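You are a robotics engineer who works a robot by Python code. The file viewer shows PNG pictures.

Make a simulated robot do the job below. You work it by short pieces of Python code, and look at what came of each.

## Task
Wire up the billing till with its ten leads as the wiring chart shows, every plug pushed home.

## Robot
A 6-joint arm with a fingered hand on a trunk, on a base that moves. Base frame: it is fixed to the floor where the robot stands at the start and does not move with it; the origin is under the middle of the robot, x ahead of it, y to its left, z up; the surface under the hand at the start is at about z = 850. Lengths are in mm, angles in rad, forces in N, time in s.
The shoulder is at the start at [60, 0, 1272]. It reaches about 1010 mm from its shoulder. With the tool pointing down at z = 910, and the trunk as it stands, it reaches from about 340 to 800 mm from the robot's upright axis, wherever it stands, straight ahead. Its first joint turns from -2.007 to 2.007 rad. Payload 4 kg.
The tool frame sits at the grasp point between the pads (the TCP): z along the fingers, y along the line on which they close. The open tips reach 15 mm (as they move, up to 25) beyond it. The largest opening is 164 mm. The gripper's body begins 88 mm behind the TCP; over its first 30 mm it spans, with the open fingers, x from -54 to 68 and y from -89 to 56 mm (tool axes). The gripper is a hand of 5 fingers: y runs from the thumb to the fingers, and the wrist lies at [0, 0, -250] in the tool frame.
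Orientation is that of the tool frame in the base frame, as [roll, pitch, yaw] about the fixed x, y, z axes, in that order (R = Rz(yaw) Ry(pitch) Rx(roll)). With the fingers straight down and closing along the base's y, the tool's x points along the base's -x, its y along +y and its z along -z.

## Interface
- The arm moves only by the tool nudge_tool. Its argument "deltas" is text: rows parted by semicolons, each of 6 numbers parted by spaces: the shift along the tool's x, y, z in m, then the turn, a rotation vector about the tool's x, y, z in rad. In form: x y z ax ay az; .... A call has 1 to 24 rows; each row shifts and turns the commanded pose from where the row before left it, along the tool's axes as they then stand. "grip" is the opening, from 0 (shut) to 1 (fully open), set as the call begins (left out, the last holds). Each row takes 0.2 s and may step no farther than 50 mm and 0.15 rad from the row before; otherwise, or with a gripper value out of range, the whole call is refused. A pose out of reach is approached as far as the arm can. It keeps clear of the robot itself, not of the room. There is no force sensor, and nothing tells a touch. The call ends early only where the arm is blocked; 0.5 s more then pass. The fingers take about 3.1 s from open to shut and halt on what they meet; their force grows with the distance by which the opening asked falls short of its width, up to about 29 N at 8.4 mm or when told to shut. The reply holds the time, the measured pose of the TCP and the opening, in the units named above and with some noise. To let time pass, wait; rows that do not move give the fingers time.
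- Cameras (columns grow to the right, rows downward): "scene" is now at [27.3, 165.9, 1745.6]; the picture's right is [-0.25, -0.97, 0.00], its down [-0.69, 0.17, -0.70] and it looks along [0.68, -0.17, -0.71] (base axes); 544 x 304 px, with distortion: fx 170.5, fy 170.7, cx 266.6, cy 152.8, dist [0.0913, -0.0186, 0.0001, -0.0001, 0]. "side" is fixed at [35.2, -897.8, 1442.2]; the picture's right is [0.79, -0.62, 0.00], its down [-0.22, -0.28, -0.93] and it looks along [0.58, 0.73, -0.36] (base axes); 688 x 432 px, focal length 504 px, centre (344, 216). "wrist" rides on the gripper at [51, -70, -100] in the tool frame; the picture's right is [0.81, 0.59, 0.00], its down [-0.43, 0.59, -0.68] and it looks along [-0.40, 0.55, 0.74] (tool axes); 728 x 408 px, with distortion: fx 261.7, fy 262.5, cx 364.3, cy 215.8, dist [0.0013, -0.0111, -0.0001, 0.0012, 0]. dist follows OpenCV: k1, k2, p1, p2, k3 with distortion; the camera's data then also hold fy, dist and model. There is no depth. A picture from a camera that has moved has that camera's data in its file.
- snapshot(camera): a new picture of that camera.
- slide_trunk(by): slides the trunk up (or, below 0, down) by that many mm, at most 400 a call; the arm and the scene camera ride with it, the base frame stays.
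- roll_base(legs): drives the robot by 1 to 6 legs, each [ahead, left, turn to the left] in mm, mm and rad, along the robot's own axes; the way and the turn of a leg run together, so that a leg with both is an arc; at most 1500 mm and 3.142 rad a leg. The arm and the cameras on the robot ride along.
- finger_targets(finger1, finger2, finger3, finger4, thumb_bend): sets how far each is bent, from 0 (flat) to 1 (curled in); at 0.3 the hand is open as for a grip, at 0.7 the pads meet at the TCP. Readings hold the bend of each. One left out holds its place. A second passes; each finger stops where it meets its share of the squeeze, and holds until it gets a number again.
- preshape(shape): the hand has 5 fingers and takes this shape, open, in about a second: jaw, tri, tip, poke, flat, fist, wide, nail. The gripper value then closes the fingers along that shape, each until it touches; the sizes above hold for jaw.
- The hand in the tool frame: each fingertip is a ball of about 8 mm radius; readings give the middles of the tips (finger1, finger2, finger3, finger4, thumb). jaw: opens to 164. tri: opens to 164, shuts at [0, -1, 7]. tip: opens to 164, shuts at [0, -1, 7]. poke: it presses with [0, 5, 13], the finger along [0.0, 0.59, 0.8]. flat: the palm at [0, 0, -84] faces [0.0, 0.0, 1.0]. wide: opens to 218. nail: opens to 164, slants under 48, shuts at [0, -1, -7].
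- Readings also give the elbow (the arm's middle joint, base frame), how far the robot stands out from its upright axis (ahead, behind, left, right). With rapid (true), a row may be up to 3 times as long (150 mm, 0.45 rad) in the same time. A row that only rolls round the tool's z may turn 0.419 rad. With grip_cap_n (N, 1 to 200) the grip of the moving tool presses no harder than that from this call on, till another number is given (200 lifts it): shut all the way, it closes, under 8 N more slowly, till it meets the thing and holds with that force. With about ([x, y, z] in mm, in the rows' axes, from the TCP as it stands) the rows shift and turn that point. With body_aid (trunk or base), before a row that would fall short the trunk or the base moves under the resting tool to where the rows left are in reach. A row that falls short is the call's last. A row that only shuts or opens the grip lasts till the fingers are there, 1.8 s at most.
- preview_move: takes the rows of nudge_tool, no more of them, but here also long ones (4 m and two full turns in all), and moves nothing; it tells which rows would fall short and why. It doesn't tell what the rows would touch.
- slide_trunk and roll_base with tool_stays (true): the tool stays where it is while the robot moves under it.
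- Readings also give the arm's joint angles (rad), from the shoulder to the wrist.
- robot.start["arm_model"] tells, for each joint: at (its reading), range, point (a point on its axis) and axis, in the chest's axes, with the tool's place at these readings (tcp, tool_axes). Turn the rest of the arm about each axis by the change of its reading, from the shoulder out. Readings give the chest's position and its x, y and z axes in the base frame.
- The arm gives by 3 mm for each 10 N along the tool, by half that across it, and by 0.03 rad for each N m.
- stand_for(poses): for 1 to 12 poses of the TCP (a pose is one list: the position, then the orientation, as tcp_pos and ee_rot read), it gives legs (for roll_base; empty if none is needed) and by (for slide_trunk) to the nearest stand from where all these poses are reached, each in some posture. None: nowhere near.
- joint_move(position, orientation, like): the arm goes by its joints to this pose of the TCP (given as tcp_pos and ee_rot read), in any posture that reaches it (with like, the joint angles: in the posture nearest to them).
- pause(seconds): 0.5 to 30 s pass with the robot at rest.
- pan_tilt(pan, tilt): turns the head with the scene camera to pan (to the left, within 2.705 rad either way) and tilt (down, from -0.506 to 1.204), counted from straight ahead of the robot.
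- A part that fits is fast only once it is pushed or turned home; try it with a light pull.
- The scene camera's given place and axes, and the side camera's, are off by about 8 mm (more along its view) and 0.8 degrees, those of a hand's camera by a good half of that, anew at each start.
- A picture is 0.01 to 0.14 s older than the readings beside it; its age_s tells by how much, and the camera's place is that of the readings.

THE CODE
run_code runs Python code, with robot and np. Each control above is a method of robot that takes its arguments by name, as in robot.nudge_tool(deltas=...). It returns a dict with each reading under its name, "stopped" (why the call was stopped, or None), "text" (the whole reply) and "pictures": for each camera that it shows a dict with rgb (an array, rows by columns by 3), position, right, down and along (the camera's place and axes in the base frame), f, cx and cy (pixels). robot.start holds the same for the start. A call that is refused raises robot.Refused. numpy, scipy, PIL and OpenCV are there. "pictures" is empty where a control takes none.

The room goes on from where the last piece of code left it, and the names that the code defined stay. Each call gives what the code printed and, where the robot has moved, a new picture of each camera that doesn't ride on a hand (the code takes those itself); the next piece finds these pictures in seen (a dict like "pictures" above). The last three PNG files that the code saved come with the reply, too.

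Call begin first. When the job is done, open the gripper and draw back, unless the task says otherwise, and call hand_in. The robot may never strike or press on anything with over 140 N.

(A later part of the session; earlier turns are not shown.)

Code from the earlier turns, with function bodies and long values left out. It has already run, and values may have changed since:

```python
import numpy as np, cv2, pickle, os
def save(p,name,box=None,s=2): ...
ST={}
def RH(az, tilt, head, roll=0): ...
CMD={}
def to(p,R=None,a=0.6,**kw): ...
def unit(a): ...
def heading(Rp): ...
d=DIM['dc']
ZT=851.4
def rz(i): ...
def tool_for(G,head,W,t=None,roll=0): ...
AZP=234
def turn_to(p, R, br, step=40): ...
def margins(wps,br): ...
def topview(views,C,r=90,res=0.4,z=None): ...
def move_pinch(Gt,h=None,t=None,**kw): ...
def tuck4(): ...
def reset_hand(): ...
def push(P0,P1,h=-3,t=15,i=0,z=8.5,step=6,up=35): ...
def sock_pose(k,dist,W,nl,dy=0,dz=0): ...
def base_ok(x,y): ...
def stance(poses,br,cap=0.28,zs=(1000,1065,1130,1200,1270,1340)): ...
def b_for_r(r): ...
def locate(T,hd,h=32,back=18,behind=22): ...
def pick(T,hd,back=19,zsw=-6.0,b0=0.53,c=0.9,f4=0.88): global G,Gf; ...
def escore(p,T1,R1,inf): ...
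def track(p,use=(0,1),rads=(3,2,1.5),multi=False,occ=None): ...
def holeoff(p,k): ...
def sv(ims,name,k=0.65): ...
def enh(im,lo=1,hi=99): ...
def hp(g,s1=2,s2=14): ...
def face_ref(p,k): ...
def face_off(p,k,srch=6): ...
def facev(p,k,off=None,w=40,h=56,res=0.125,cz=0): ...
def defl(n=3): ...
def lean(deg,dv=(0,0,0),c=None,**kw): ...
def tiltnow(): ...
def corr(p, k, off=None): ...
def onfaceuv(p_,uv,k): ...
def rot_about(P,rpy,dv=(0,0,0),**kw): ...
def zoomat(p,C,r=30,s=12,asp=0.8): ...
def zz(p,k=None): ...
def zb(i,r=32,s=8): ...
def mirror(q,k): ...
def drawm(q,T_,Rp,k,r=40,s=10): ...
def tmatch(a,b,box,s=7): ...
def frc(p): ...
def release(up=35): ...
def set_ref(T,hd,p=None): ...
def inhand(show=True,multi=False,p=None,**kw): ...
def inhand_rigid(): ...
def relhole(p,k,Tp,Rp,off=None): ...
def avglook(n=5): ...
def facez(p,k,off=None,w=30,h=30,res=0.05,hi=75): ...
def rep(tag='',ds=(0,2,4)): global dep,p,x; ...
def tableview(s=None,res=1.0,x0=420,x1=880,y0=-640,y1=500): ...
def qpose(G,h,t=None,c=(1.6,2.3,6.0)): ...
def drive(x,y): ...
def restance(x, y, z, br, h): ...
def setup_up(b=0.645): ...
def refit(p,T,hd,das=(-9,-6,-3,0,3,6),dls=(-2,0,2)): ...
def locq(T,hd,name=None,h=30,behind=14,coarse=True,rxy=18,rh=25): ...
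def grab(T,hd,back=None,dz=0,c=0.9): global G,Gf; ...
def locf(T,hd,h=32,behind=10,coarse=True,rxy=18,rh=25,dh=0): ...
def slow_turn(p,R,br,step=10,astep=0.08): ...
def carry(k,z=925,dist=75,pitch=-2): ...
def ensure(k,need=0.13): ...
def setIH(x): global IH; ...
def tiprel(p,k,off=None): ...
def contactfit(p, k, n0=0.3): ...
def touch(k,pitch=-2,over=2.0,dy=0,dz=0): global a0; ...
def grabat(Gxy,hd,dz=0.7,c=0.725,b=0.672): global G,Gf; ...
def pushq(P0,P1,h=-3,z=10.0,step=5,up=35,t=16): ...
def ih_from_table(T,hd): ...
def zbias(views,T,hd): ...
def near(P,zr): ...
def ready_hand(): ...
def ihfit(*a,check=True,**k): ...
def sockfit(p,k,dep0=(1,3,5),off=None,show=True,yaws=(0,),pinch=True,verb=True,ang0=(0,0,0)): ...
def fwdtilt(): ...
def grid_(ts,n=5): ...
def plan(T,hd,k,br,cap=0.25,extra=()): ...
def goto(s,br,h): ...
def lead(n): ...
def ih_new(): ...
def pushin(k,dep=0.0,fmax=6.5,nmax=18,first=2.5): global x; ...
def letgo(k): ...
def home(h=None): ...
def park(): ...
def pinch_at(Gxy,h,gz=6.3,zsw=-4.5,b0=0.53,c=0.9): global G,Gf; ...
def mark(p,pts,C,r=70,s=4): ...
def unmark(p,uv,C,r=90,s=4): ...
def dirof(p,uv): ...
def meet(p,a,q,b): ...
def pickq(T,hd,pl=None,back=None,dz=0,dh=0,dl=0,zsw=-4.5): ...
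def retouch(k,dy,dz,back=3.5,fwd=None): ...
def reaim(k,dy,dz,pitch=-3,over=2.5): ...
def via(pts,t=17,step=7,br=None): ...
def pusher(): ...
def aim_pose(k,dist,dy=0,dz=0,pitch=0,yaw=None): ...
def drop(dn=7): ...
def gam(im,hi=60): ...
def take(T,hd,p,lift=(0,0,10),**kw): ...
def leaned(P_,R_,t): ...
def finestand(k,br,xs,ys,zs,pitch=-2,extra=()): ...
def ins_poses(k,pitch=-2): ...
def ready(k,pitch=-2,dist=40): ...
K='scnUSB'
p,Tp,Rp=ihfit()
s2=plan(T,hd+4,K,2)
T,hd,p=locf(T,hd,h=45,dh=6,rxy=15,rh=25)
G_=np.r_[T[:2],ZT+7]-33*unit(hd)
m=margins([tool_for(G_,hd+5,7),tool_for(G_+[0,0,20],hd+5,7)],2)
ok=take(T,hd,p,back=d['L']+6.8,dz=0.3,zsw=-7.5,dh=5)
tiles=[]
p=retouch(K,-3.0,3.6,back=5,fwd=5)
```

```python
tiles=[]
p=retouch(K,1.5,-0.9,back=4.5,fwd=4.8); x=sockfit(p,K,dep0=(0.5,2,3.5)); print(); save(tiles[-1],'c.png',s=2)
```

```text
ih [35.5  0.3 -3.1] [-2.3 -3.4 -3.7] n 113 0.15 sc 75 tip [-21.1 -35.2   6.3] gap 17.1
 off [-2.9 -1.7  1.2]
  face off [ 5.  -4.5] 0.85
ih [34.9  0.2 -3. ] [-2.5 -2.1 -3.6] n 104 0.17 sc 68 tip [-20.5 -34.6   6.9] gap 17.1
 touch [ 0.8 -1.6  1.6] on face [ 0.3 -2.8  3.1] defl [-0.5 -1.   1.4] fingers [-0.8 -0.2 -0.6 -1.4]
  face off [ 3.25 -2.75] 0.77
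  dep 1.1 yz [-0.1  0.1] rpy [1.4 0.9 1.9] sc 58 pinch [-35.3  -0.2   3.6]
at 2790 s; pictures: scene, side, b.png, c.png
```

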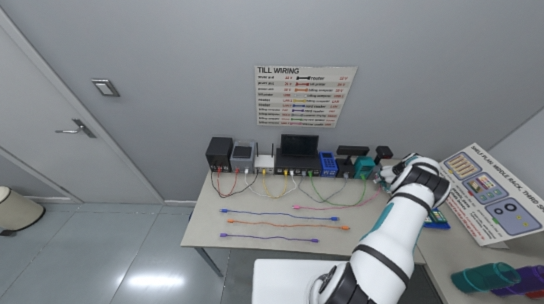

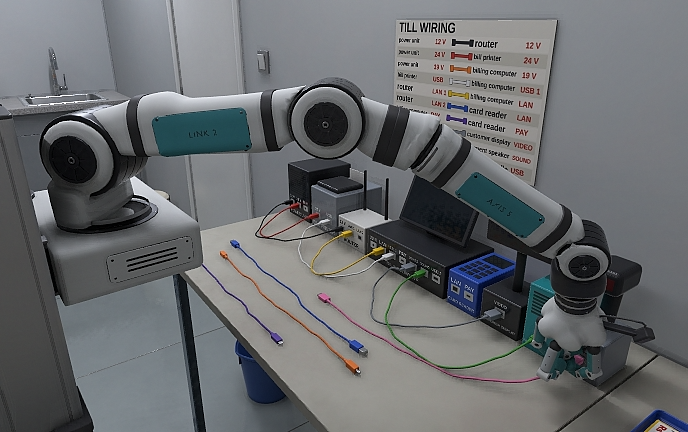

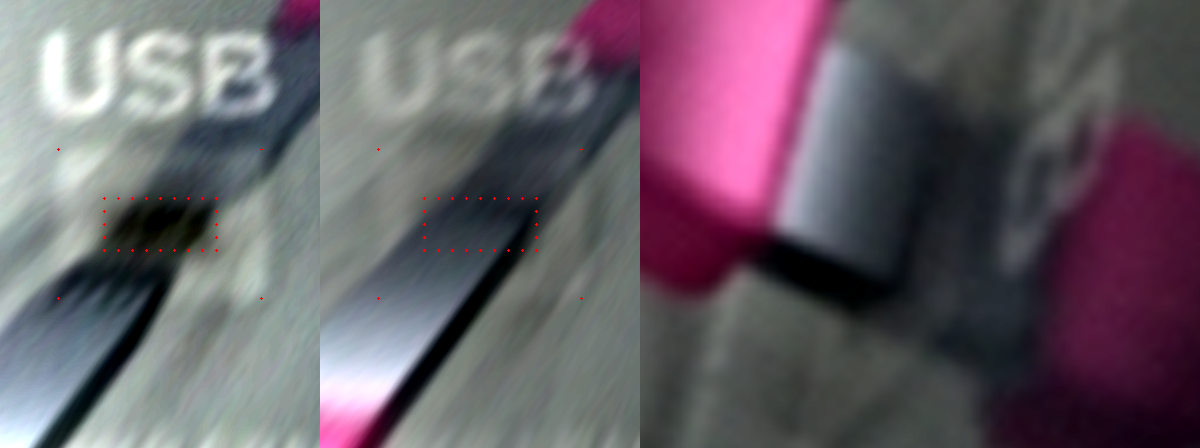

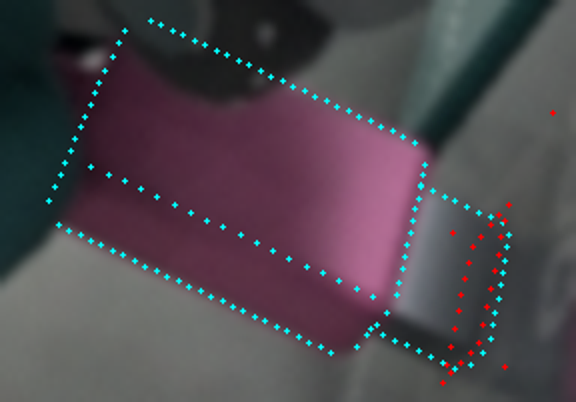

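```python
tiles=[]
lean(3,step=1)
ok=pushin(K,dep=1.1,first=1.8,nmax=20); print(ok,fwdtilt(),defl(),ST['joint angles']); save(grid_([cv2.resize(enh(t),None,fx=1.2,fy=1.2) for t in tiles[-8:]],4),'c.png',s=1)
if ok: p=letgo(K)
```

```text
d1.4 f2.3 r1 p0 y2 s59 g15 | d1.7 f2.8 r-1 p-2 y1 s55 g16 | d2.8 f3.1 r-2 p-2 y0 s56 g16 | d3.1 f4.5 r-3 p-1 y1 s59 g16 | d3.7 f5.2 r-2 p0 y2 s56 g16 | d4.1 f5.8 r-2 p-1 y1 s56 g15 | d8.0 f3.4 r-2 p-1 y0 s54 g16 | d8.0 f5.2 r-2 p-1 y1 s57 g16 | d8.0 f5.9 r-2 p-1 y1 s55 g14
True 22.49317123221255 (array([-5.9, -0.9, -0.8]), array([ 0.13,  0.37, -0.25])) [0.785, 1.271, 0.0, 0.935, 0.468, 0.749, 2.651]
  dep 7.7 yz [-0.1  0. ] rpy [-0.5  1.  -0.9] sc 78 pinch 
gap to face ('pink', 0.8)
at 2804 s; pictures: scene, side, c.png, z.png
```

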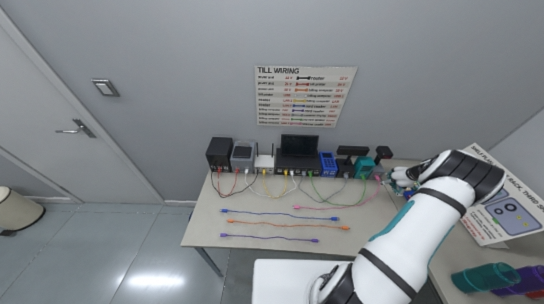

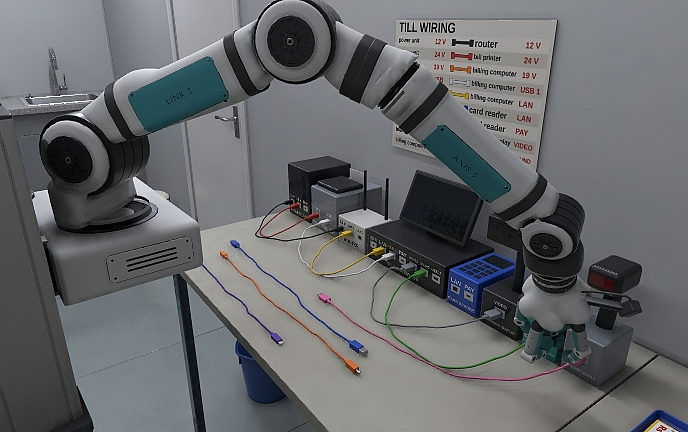

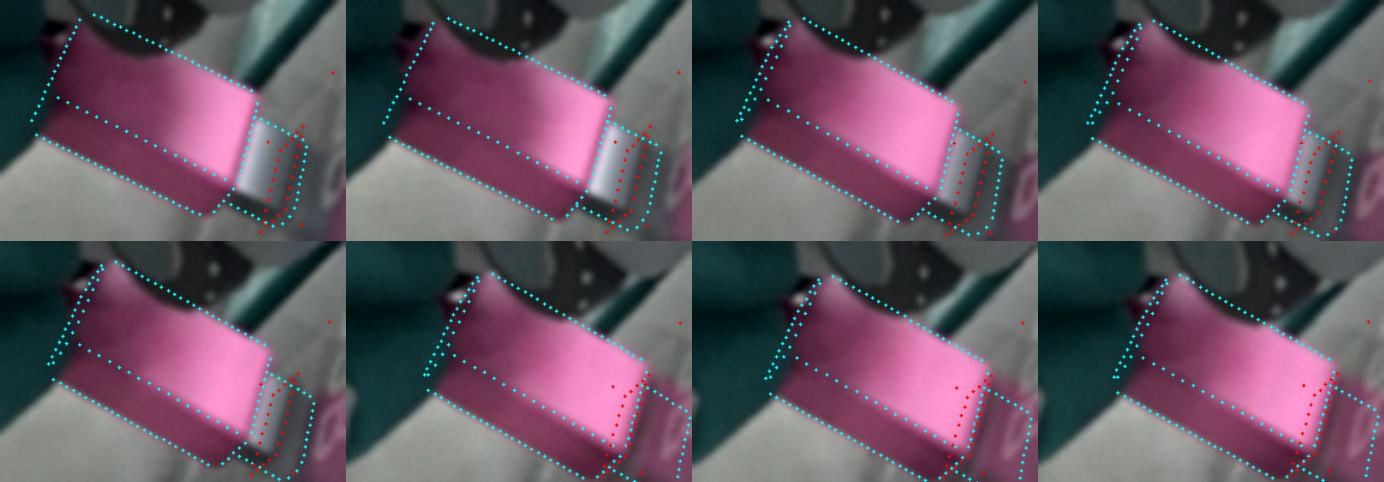

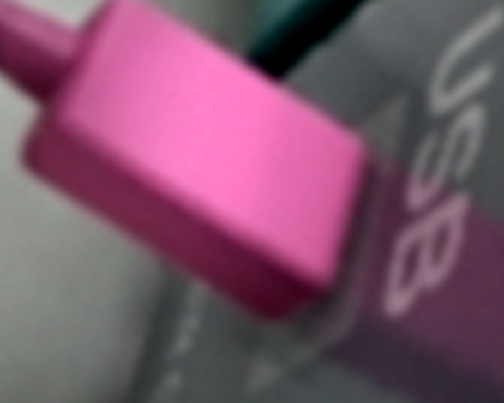

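```python
tiles=[]; to(np.array([690,-520,990.]),CMD['R'],step=20,a=0.7); park(); K='cmpU2'; save(tableview(res=0.75),'a.png',s=1)
T=np.array([615,-62,856.]); hd=88
s2=plan(T,hd,K,2); assert s2[0]>0.1; goto(s2,2,70)
T,hd,p=locf(T,hd,h=45,dh=0,rxy=28,rh=35); print(ST['joint angles'])
save(np.hstack([cv2.resize(tiles[0],(572,400)),topview([p],T-30*unit(hd),r=70,res=0.35)]),'c.png',s=1)
```

```text
f4 (-15.2, -0.6, -19.0) [0.75, 0.76, 0.76, 0.86, 1.0]
stance (0.26, 160, 225, 1340)
chest [ 139.4  -94.8 1339.4] []
base [163.9, 227.5, 0.004]
[703.4, 229.5, 1059.8] [0.122, 0.525, 0.0, 2.053, 0.459, 0.553, 2.028]
sil 0.83 [618.3 -72.  856.2] 89
fit [618.2 -72.3 856.2] 87.5 122 0.24
[0.799, 1.058, 0.0, 1.592, 0.311, 0.716, 1.182]
at 2831 s; pictures: scene, side, a.png, c.png
```

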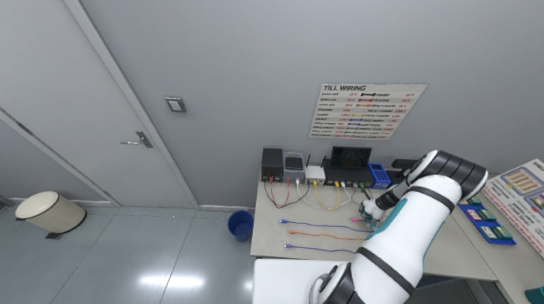

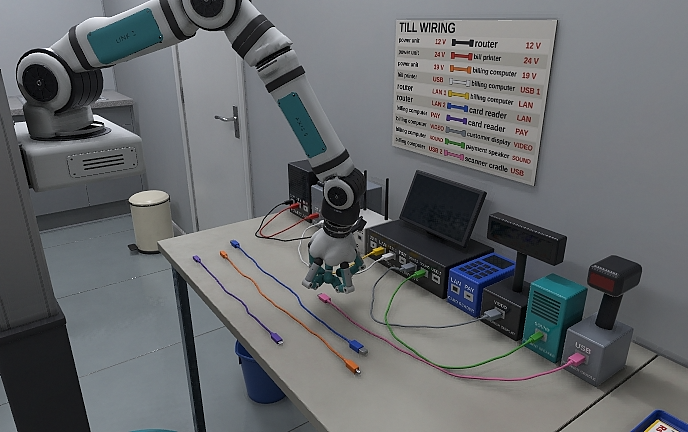

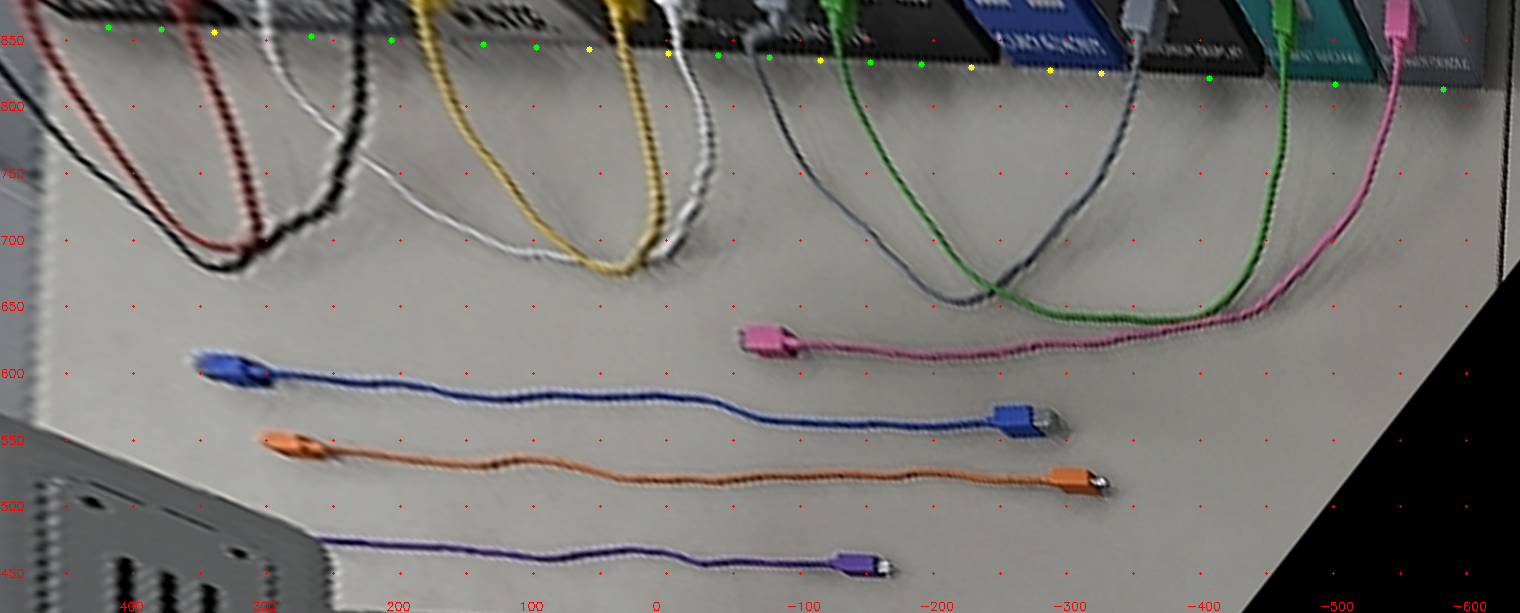

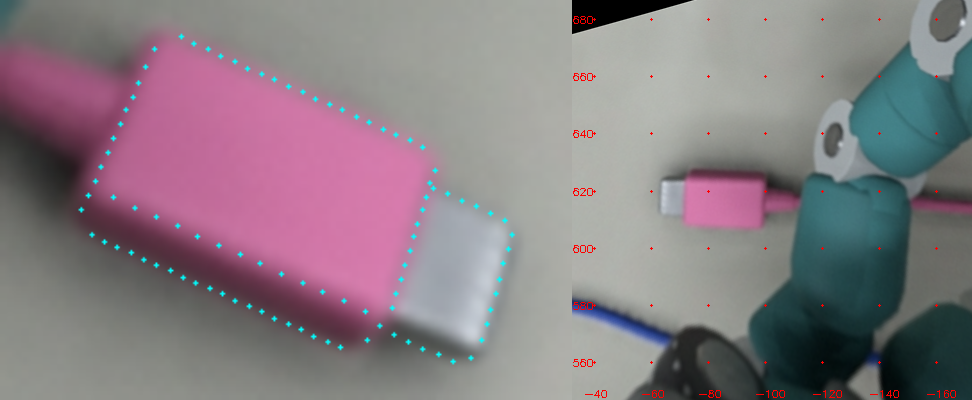

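```python
tiles=[]
ok=take(T,hd,p,back=d['L']+6.8,dz=0.6,zsw=-7.5); print(ok)
if ok:
    via([(622,-108,895,85),(660,-130,925,55),(705,-180,935,22),(730,-222,930,5)],step=7,br=2); ihfit(); print(margins(ins_poses(K),2))
    ensure(K,need=0.08); carry(K,z=925,dist=55); p=ready(K); p=touch(K,over=2.0,dy=-0.5,dz=0.5); x=sockfit(p,K,dep0=(0.5,2,3.5)); print()
save(grid_([cv2.resize(enh(t),(320,224)) for t in tiles]),'c.png',s=1)
```

```text
ez -1.5 start [[-6.0, -24.9, 2.2], [-5.6, 25.7, 1.4]] shut [[-1.1, -9.0, 1.1], [-0.4, 7.5, 0.7]] r,z (9.0, -4.9) (8.4, -4.4) gap 16.6 ez 1.1
ih [34.9  0.1 -3.2] [-0.7  1.6 -1.6] n 130 0.21 sc 86 tip [-20.8 -30.5  12.3] gap 16.8
True
via ok, gap 17.8
ih [35.6 -0.1 -4.2] [-2.8  2.4  0.8] n 132 0.23 sc 86 tip [-22.  -29.8  14. ] gap 17.8
[0.35, 0.37, 0.29, 0.29]
carried, gap 17.8 q [0.829, 1.154, 0.0, 1.312, 0.585, 0.518, 2.524]
ih [35.7 -0.4 -4. ] [-0.8  3.2  1.6] n 131 0.2 sc 83 tip [-22.4 -29.4  14.5] gap 17.8
margins [0.29, 0.31, 0.31] fwd tilt 21.2
ih [35.8 -0.2 -4.3] [-1.1  3.9  1.5] n 130 0.21 sc 83 tip [-22.3 -29.2  15.2] gap 17.7
hole [ 0.    1.8  -1.08] 0.99
ih [36.4 -0.4 -4. ] [0.8 6.8 3.4] n 134 0.18 sc 78 tip [-23.2 -28.   17.2] gap 17.7
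ih [36.3 -0.5 -3.9] [0.6 6.9 3.5] n 140 0.18 sc 74 tip [-23.1 -27.9  17.2] gap 17.7
 at13 [-11.2   0.9  -0.9] (array([ 0.  ,  2.25, -0.75]), 0.84)
ih [36.  -0.4 -4. ] [0.6 5.3 2. ] n 140 0.2 sc 74 tip [-22.4 -28.8  16. ] gap 17.7
 at5 [-5.3  0.4  0.8] (array([ 0.  ,  1.25, -0.25]), 0.82)
  face off [ 1.25 -0.25] 0.82
ih [34.9 -0.3 -4.2] [-0.4  7.3  1.2] n 133 0.16 sc 71 tip [-20.9 -27.7  17.2] gap 15.9
 touch [ 0.3 -0.9  0.6] on face [ 0.3 -0.9  0.6] defl [-0.1  0.1  1.6] fingers [-1.  -0.9 -1.2 -0.9]
  face off [ 1.5 -1.5] 0.79
  dep 0.5 yz [-0.3 -0.2] rpy [ 0.1  0.4 -0.5] sc 60 pinch [-36.8   0.3   4.5]
at 2854 s; pictures: scene, side, b.png, c.png
```

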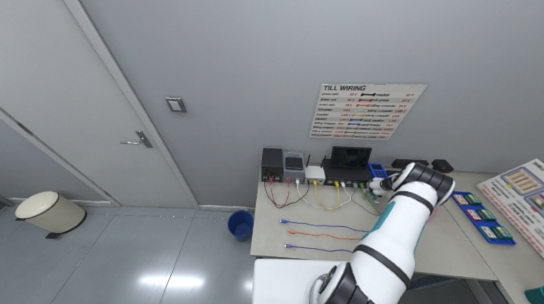

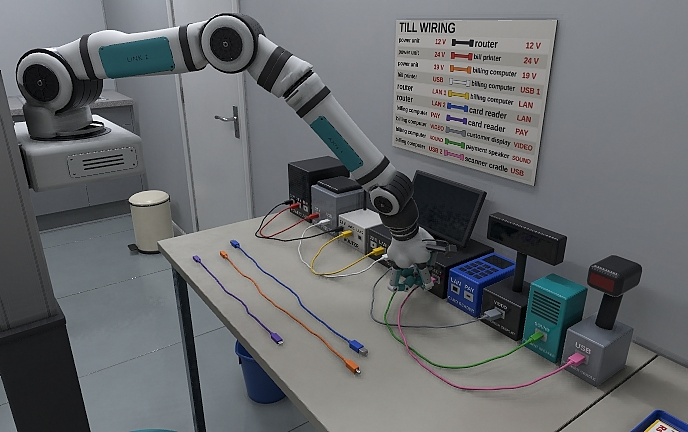

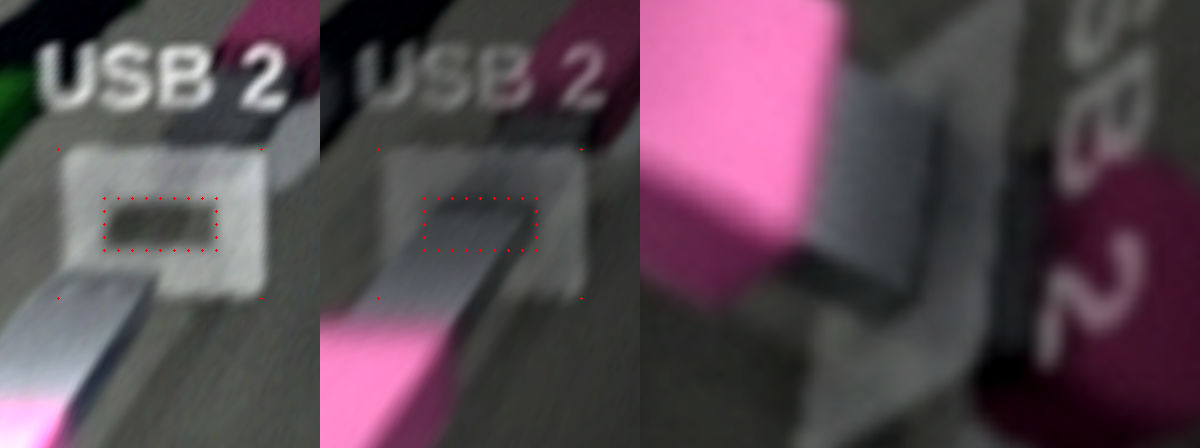

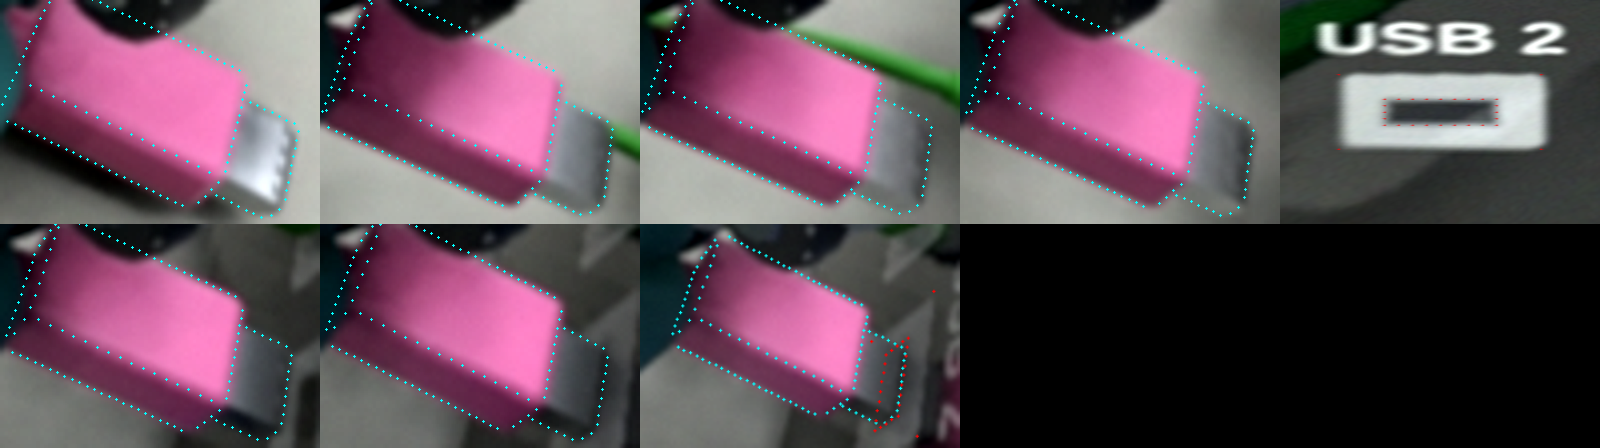

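```python
tiles=[]
ok=pushin(K,dep=0.55,first=1.8,nmax=20); print(ok,fwdtilt(),defl(),ST['joint angles']); save(grid_([cv2.resize(enh(t),None,fx=1.2,fy=1.2) for t in tiles[-8:]],4),'c.png',s=1)
if ok: p=letgo(K)
```

```text
d0.8 f0.9 r0 p-1 y0 s59 g16 | d1.2 f1.7 r0 p-1 y0 s55 g16 | d2.4 f1.5 r-1 p-1 y-1 s55 g16 | d2.4 f3.3 r0 p-3 y-1 s51 g16 | d3.0 f2.4 r0 p-2 y-4 s50 g16 | d3.8 f3.8 r0 p1 y0 s44 g17 | d3.8 f5.8 r0 p0 y0 s45 g17 | d6.7 f2.8 r0 p0 y0 s44 g17 | d7.7 f4.2 r0 p1 y1 s45 g17 | d7.9 f5.6 r0 p1 y1 s43 g17 | d7.8 f6.6 r0 p1 y1 s37 g16
True 23.480012498663527 (array([-6.6,  1.3,  1.4]), array([0.07, 0.26, 0.  ])) [0.752, 1.304, 0.0, 1.077, 0.539, 0.503, 2.67]
  dep 8.0 yz [-0.  0.] rpy [ 0.7  0.2 -0.1] sc 75 pinch 
gap to face ('pink', 0.5)
at 2869 s; pictures: scene, side, c.png, z.png
```

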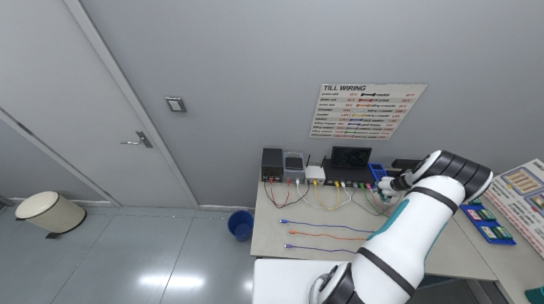

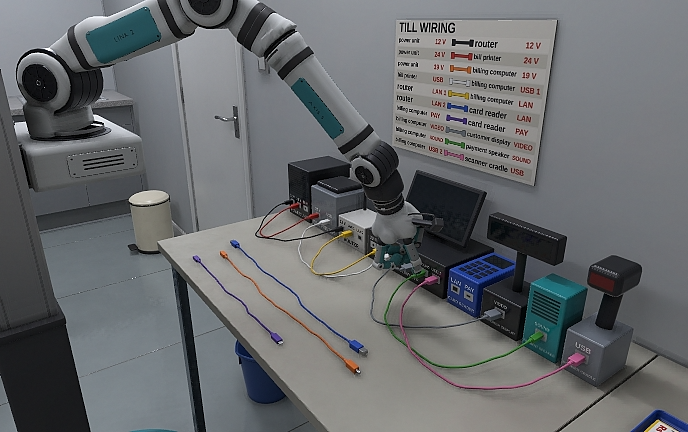

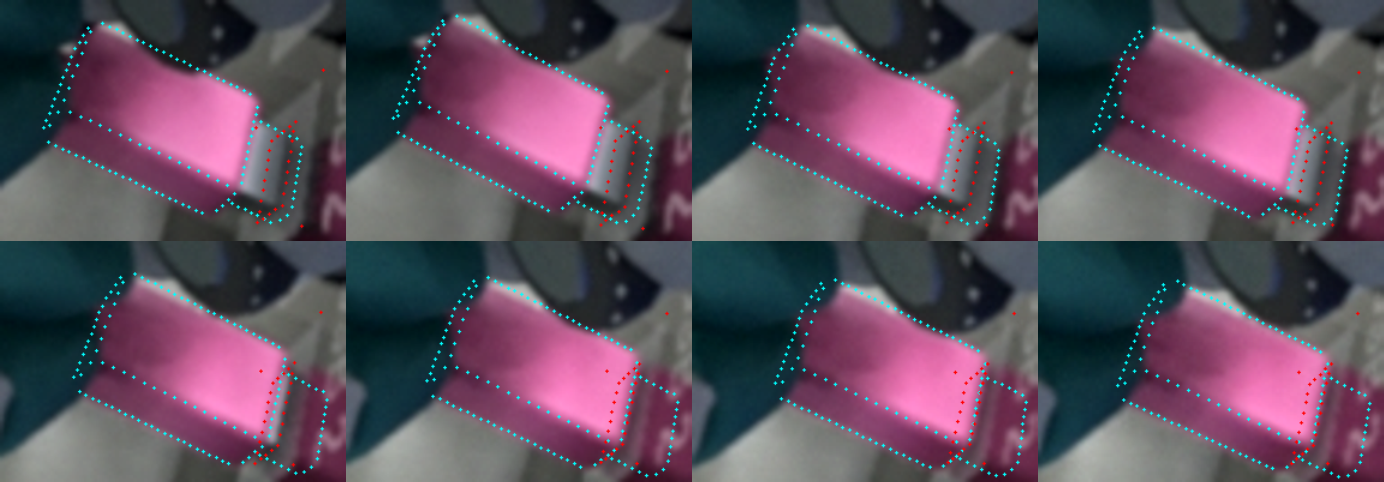

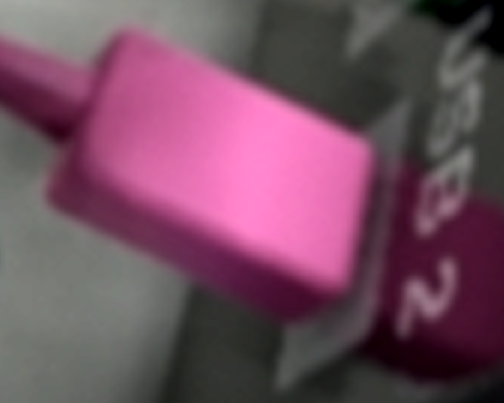

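```python
tiles=[]; park(); lead('blue'); K='crdLAN'
T=np.array([561,-287,857.]); hd=-92
s1=plan(T,hd,K,1); assert s1[0]>0.1; goto(s1,1,-50)
turn_to(np.array([545,-240,940.]),RH(AZP,10,-25),1); pusher()
pushq((539,-240),[(503,-240)],h=-20,z=8.8,t=10); ready_hand()
T,hd,p=locf(T,hd,h=45,dh=0,rxy=20,rh=25); print(ST['joint angles'])
save(np.hstack([cv2.resize(tiles[0],(572,400)),topview([p],T-30*unit(hd),r=70,res=0.35)]),'c.png',s=1)
```

```text
f4 (-14.8, -0.3, -19.4) [0.75, 0.76, 0.75, 0.86, 1.0]
stance (0.25, -40, -175, 1270)
chest [ 165.7  226.9 1272. ] []
base [-40.7, -178.9, -0.012]
[486.2, -183.0, 1061.6] [-0.099, 0.318, 0.0, 2.147, -0.372, 0.572, -1.232]
pusher (6.7, -1.3, 6.6) (7.7, 0.6, 5.9) (-15.6, -0.7, -20.3)
f4 (-14.5, 0.1, -18.7) [0.75, 0.76, 0.75, 0.86, 1.0]
sil 0.78 [ 559.1 -286.   857.4] -85
fit [ 557.8 -285.9  857.2] -88.3 143 0.3
[0.003, 0.887, 0.0, 1.703, -0.494, 0.609, -0.504]
at 2927 s; pictures: scene, side, c.png
```

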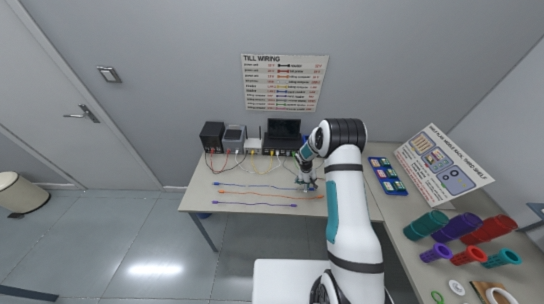

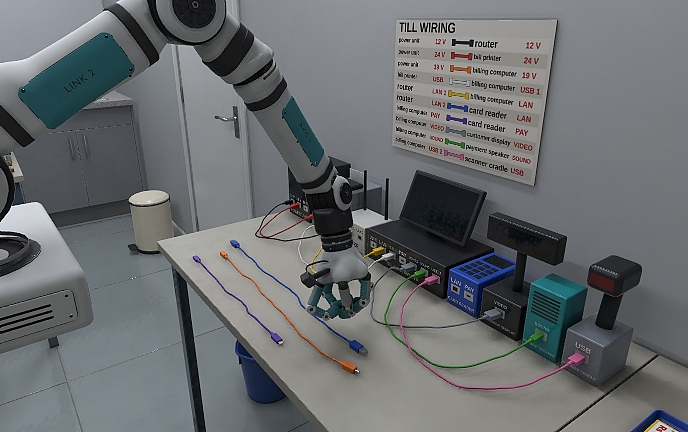

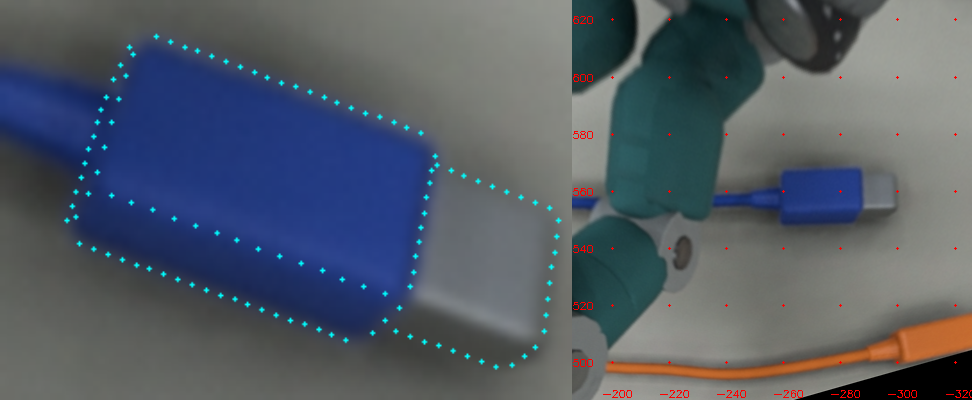

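```python
tiles=[]
ok=take(T,hd,p,back=d['L']+6.5,dz=0.9,zsw=-7.5); print(ok)
if ok:
    via([(560,-262,910,-88),(610,-300,945,-60),(680,-295,945,-25),(715,-287,935,-8)],step=8,br=1); ihfit(); ROLL=-1.5; print(margins(ins_poses(K),1))
    ensure(K,need=0.08); carry(K,z=925,dist=55); p=ready(K); p=touch(K,over=2.0,dy=0.8,dz=-1.6); x=sockfit(p,K,dep0=(0.5,2,3.5)); print()
save(grid_([cv2.resize(enh(t),(320,224)) for t in tiles]),'c.png',s=1)
```

```text
ez 0.5 start [[-5.8, -24.9, 2.3], [-6.0, 26.4, 0.2]] shut [[0.4, -10.1, 1.9], [0.2, 5.9, 3.3]] r,z (10.1, -6.0) (6.0, -7.4) gap 16.0 ez 0.5
ih [36.1  1.4 -3.7] [ 3.1  1.  -0.3] n 144 0.25 sc 73 tip [-24.9 -35.5  10.8] gap 16.0
True
via ok, gap 16.0
ih [36.7  1.  -3.4] [9.  2.9 0.2] n 126 0.21 sc 88 tip [-25.1 -35.4  12.1] gap 16.0
[0.18, 0.22, 0.29, 0.27]
carried, gap 16.0 q [0.084, 1.031, 0.0, 1.374, -0.422, 0.393, -2.224]
ih [36.8  1.8 -3.6] [ 2.8  3.1 -0.4] n 145 0.23 sc 96 tip [-25.1 -35.4  12.6] gap 16.0
margins [0.19, 0.29, 0.26] fwd tilt 21.1
ih [36.7  1.9 -3.5] [ 0.1  3.1 -0.6] n 148 0.25 sc 93 tip [-24.9 -35.5  12.5] gap 16.0
hole [-0.    1.06 -1.37] 0.98
ih [36.7  1.8 -3.3] [-0.   3.1 -0.6] n 151 0.26 sc 93 tip [-24.8 -35.5  12.4] gap 16.0
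ih [36.7  1.6 -3.2] [ 0.1  3.5 -0.1] n 147 0.25 sc 91 tip [-24.9 -35.4  12.5] gap 16.0
 at13 [-11.5   0.7  -0.5] (array([ 0.,  2., -3.]), 0.88)
ih [36.7  1.6 -3. ] [ 0.   3.8 -0. ] n 147 0.23 sc 93 tip [-24.9 -35.3  12.7] gap 16.0
 at5 [-4.3  0.6 -2.2] (array([ 0.  ,  1.  , -1.75]), 0.89)
  face off [ 1.   -1.75] 0.89
ih [36.8  1.6 -2.9] [-0.2  4.9  0.7] n 149 0.23 sc 89 tip [-25.2 -34.7  13.4] gap 16.0
 touch [ 1.   2.1 -3.4] on face [ 0.3  1.2 -2.2] defl [-0.7  1.1 -0.9] fingers [ 0.  -0.  -0.5 -1.8]
  face off [ 3.25 -3.75] 0.86
  dep 0.7 yz [ 0.1 -0.1] rpy [-1.7 -6.  -2.3] sc 68 pinch [-36.2  -2.5   4.4]
at 2949 s; pictures: scene, side, b.png, c.png
```

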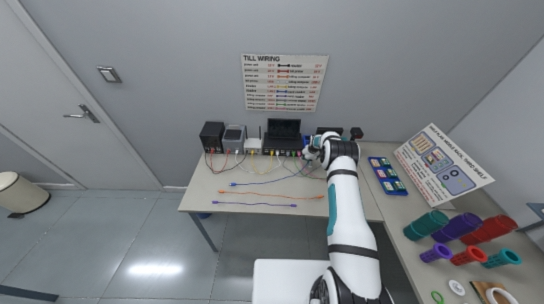

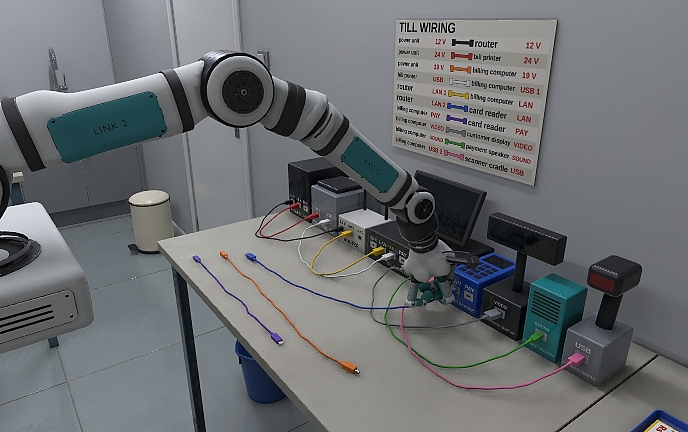

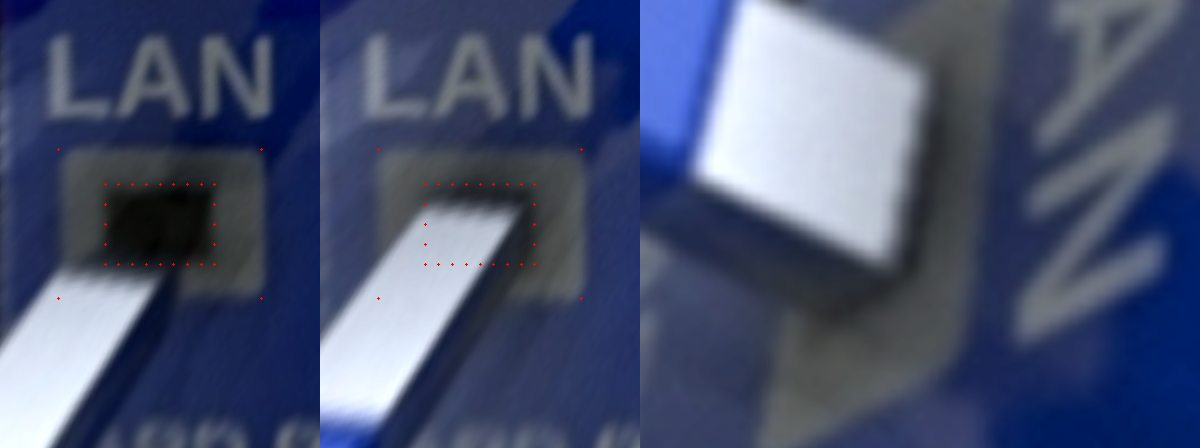

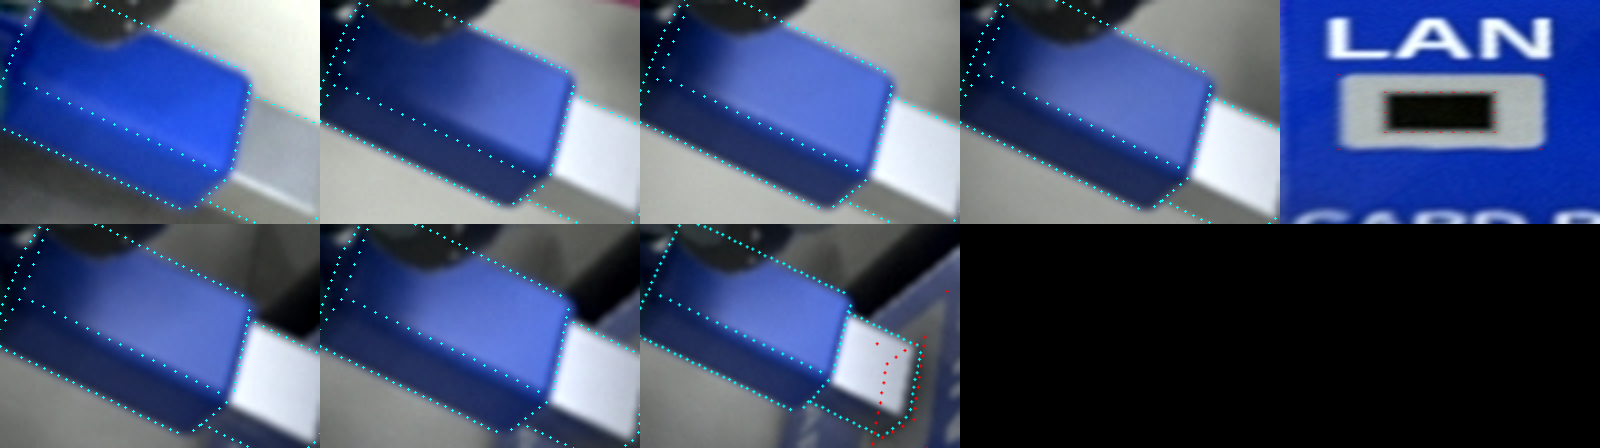

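```python
tiles=[]
ok=pushin(K,dep=0.7,first=1.6,nmax=20); print(ok,fwdtilt(),defl(),ST['joint angles']); save(grid_([cv2.resize(enh(t),None,fx=1.2,fy=1.2) for t in tiles[-8:]],4),'c.png',s=1)
if ok: p=letgo(K)
```

```text
d1.5 f0.2 r-2 p-5 y-3 s69 g16 | d2.7 f1.0 r-4 p-4 y0 s67 g18 | d5.0 f0.3 r-2 p0 y0 s64 g16 | d5.6 f1.2 r-2 p-1 y0 s66 g16 | d6.1 f2.6 r-3 p-2 y0 s69 g16 | d6.6 f3.0 r-3 p-1 y1 s66 g16 | d7.5 f2.5 r-3 p-1 y1 s60 g17 | d8.0 f3.4 r-3 p-2 y1 s62 g16 | d11.4 f3.0 r-3 p0 y1 s61 g18 | d11.8 f4.8 r-3 p0 y0 s59 g18 | d11.8 f5.6 r-3 p-1 y0 s59 g17 | d11.9 f6.5 r-3 p-1 y0 s58 g17
True 23.99915575505719 (array([-6.5,  1.4, -1.1]), array([ 0.03,  0.57, -0.19])) [0.134, 1.257, 0.0, 0.986, 0.037, 0.49, -2.653]
  dep 11.9 yz [ 0.1 -0. ] rpy [-1.2 -0.9 -0.6] sc 84 pinch 
gap to face ('blue', 0.1)
at 2966 s; pictures: scene, side, c.png, z.png
```

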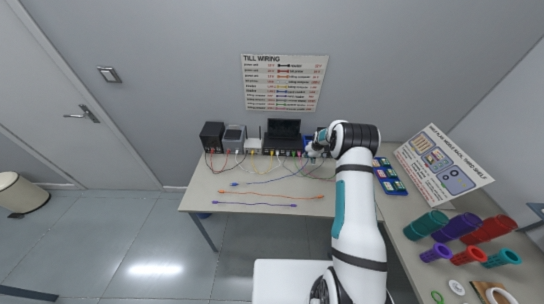

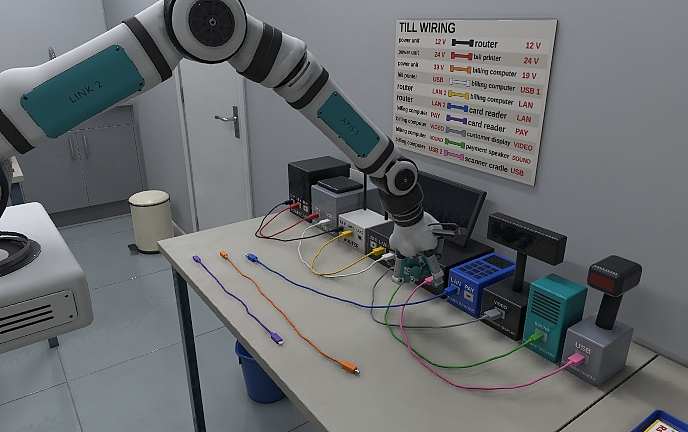

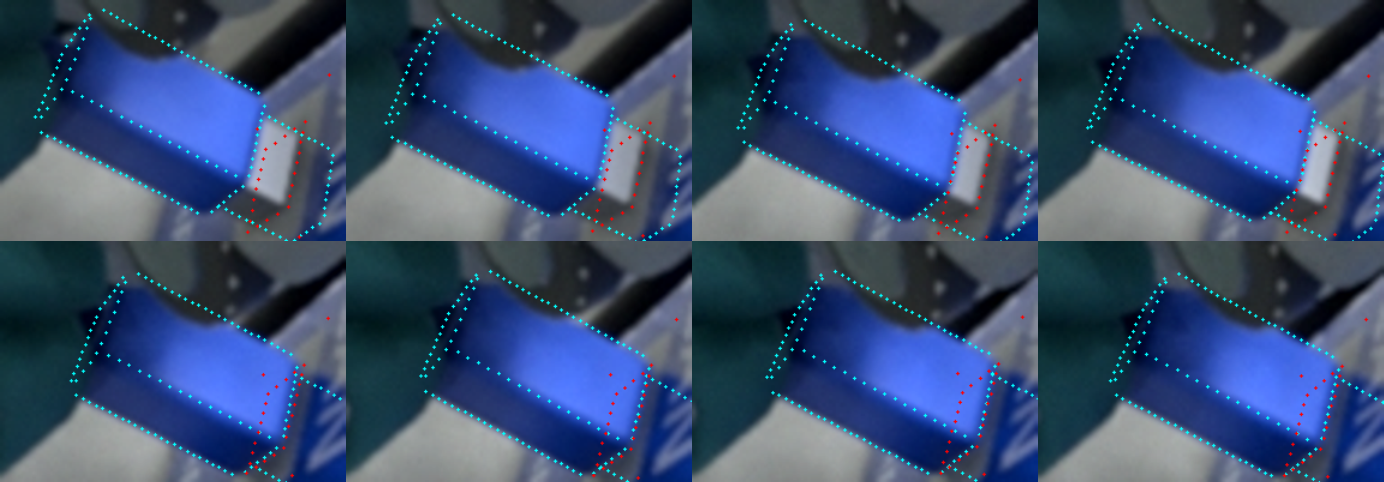

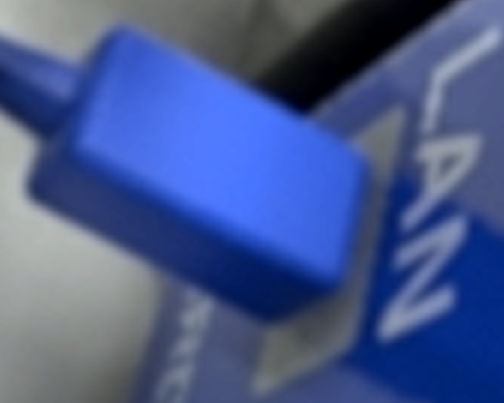

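```python
tiles=[]; park(); K='rtrL2'; save(tableview(res=0.75),'a.png',s=1)
T=np.array([596,215,857.]); hd=90
G_=np.r_[T[:2],ZT+7]-33*unit(hd); YAW=2; ROLL=0
fs=finestand(K,2,(100,110,115,120,130,140,150),range(275,450,25),(1270,1305,1340,1380),extra=[tool_for(G_,hd,7),tool_for(G_+[0,-10,50],hd,7)]); print(fs)
goto(fs[0],2,70)
T,hd,p=locf(T,hd,h=45,dh=0,rxy=28,rh=35); print(ST['joint angles'])
save(np.hstack([cv2.resize(tiles[0],(572,400)),topview([p],T-30*unit(hd),r=70,res=0.35)]),'c.png',s=1)
```

```text
f4 (-14.2, 0.9, -19.2) [0.75, 0.76, 0.75, 0.86, 1.0]
[(0.19, 110, 400, 1270), (0.19, 100, 425, 1340), (0.19, 100, 425, 1305), (0.17, 100, 425, 1380), (0.17, 100, 400, 1305)]
base [114.3, 396.7, 0.002]
[655.0, 392.9, 1060.5] [0.124, 0.391, 0.0, 2.04, 0.379, 0.691, 2.115]
sil 0.75 [587.  210.8 857.4] 99
fit [589.1 212.  857.2] 94.8 127 0.33
[0.595, 0.841, 0.0, 1.827, 0.38, 0.67, 1.279]
at 2997 s; pictures: scene, side, a.png, c.png
```

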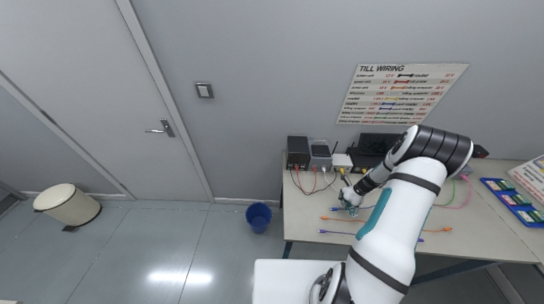

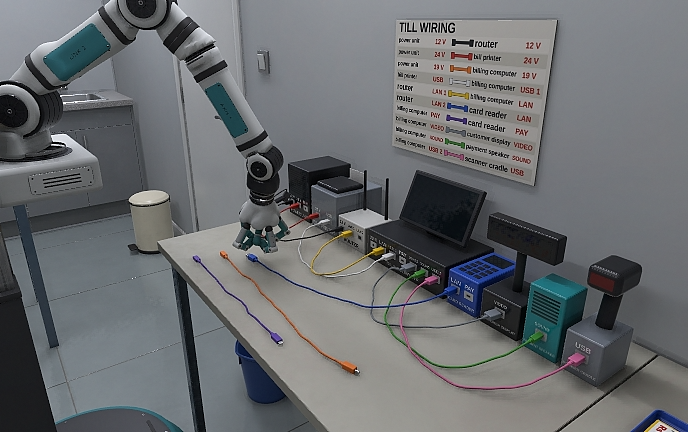

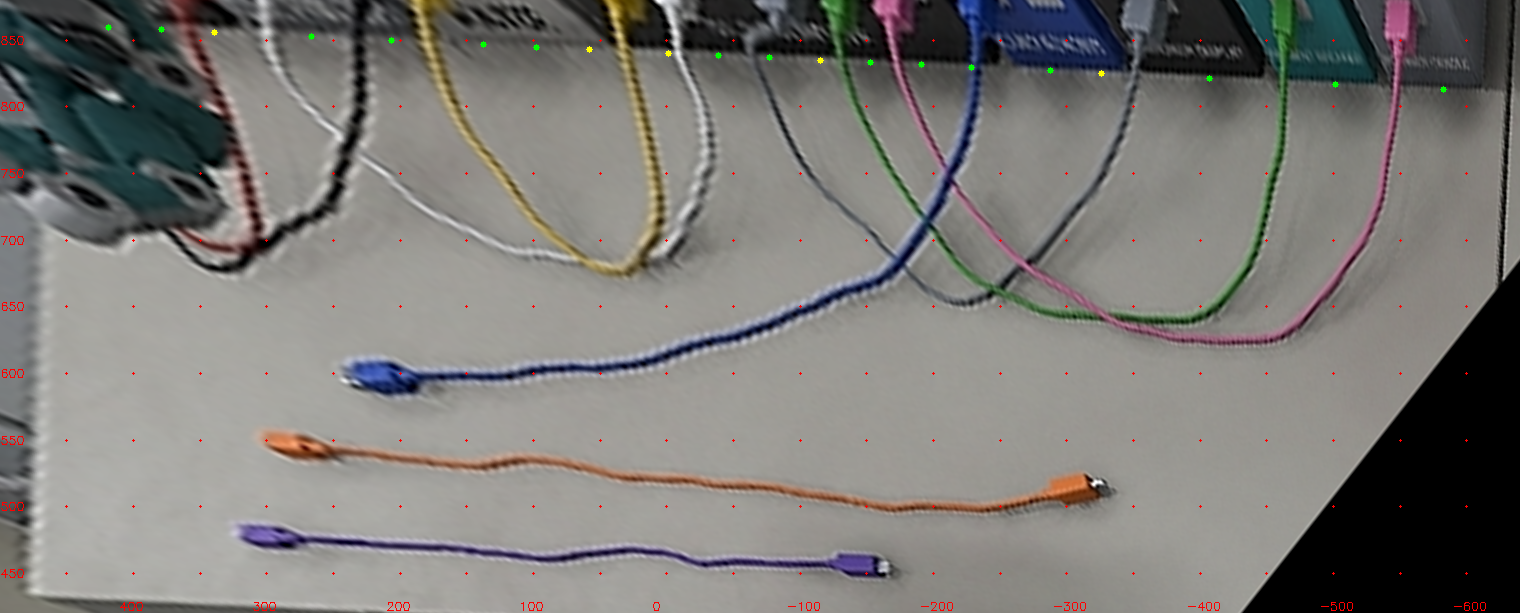

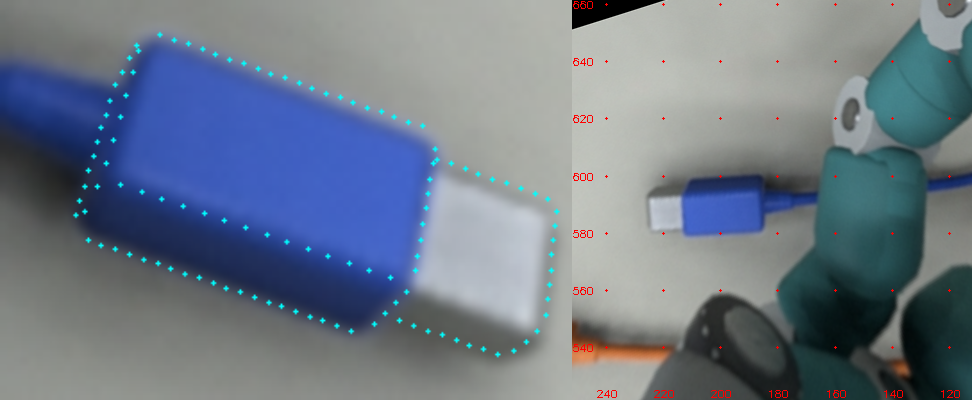

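```python
tiles=[]
ok=take(T,hd,p,back=d['L']+6.5,dz=0.9,zsw=-7.5,dh=2); print(ok)
if ok:
    via([(595,175,900,92),(635,150,935,60),(690,100,940,25),(730,62,932,8)],step=7,br=2); ihfit(); ROLL=-1.5; print(margins(ins_poses(K),2))
    ensure(K,need=0.06); carry(K,z=925,dist=55); p=ready(K); p=touch(K,over=2.0,dy=0.8,dz=-1.8); x=sockfit(p,K,dep0=(0.5,2,3.5)); print()
save(grid_([cv2.resize(enh(t),(320,224)) for t in tiles]),'c.png',s=1)
```

```text
ez 0.9 start [[-4.8, -25.5, 2.3], [-3.8, 26.2, 0.7]] shut [[2.6, -10.2, 1.4], [1.4, 6.7, 3.3]] r,z (9.4, -5.1) (8.0, -7.3) gap 17.1 ez 0.8
ih [35.8  1.5 -3.5] [0.9 3.3 1.2] n 143 0.21 sc 83 tip [-26.  -33.   12.9] gap 17.1
True
via ok, gap 17.1
ih [35.6  1.4 -3.2] [-0.4  2.4  1.5] n 139 0.26 sc 90 tip [-26.2 -33.   11.9] gap 17.1
[0.17, 0.18, 0.05, 0.16]
margins [0.17, 0.18, 0.05, 0.16] -> (0.1, 114.3, 396.7, 1340)
chest [ 114.8  392.7 1340.2] []
[0.09, 0.11, 0.1, 0.16]
carried, gap 17.1 q [0.593, 1.079, 0.0, 1.491, 0.592, 0.312, 2.662]
ih [35.5  1.1 -2.9] [0.7 2.3 1.9] n 135 0.26 sc 85 tip [-26.3 -32.9  11.5] gap 17.1
margins [0.08, 0.06, 0.13] fwd tilt 20.4
ih [35.7  1.4 -3.4] [0.5 2.3 1.8] n 136 0.24 sc 87 tip [-26.5 -32.9  12. ] gap 17.1
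hole [-0.    1.03 -0.19] 0.99
ih [35.7  1.3 -3.4] [0.5 2.3 2.2] n 136 0.24 sc 85 tip [-26.6 -32.7  12. ] gap 17.1
ih [35.6  1.1 -3.3] [0.6 2.2 2.1] n 130 0.23 sc 85 tip [-26.5 -32.9  11.7] gap 17.1
 at13 [-12.5  -1.8  -0.1] (array([ 0.  , -0.5 , -0.25]), 0.88)
ih [35.6  1.2 -3.2] [0.9 2.2 1.9] n 131 0.22 sc 86 tip [-26.4 -32.9  11.7] gap 17.1
 at5 [-6.1  1.4 -1.6] (array([ 0.  ,  1.5 , -0.75]), 0.87)
  face off [ 1.5  -0.75] 0.87
ih [35.4  1.1 -3. ] [0.2 4.7 3.5] n 129 0.2 sc 83 tip [-26.7 -31.4  13.4] gap 17.4
 touch [ 2.1  1.7 -3.2] on face [ 0.3 -0.8  0.3] defl [-1.   0.7  0.7] fingers [-0.5 -0.2 -0.6 -1.1]
  face off [ 2. -1.] 0.87
  dep 1.7 yz [ 0.1 -0.2] rpy [-1.7 -4.3  0.8] sc 62 pinch [-34.8  -1.5   3.2]
at 3022 s; pictures: scene, side, b.png, c.png
```

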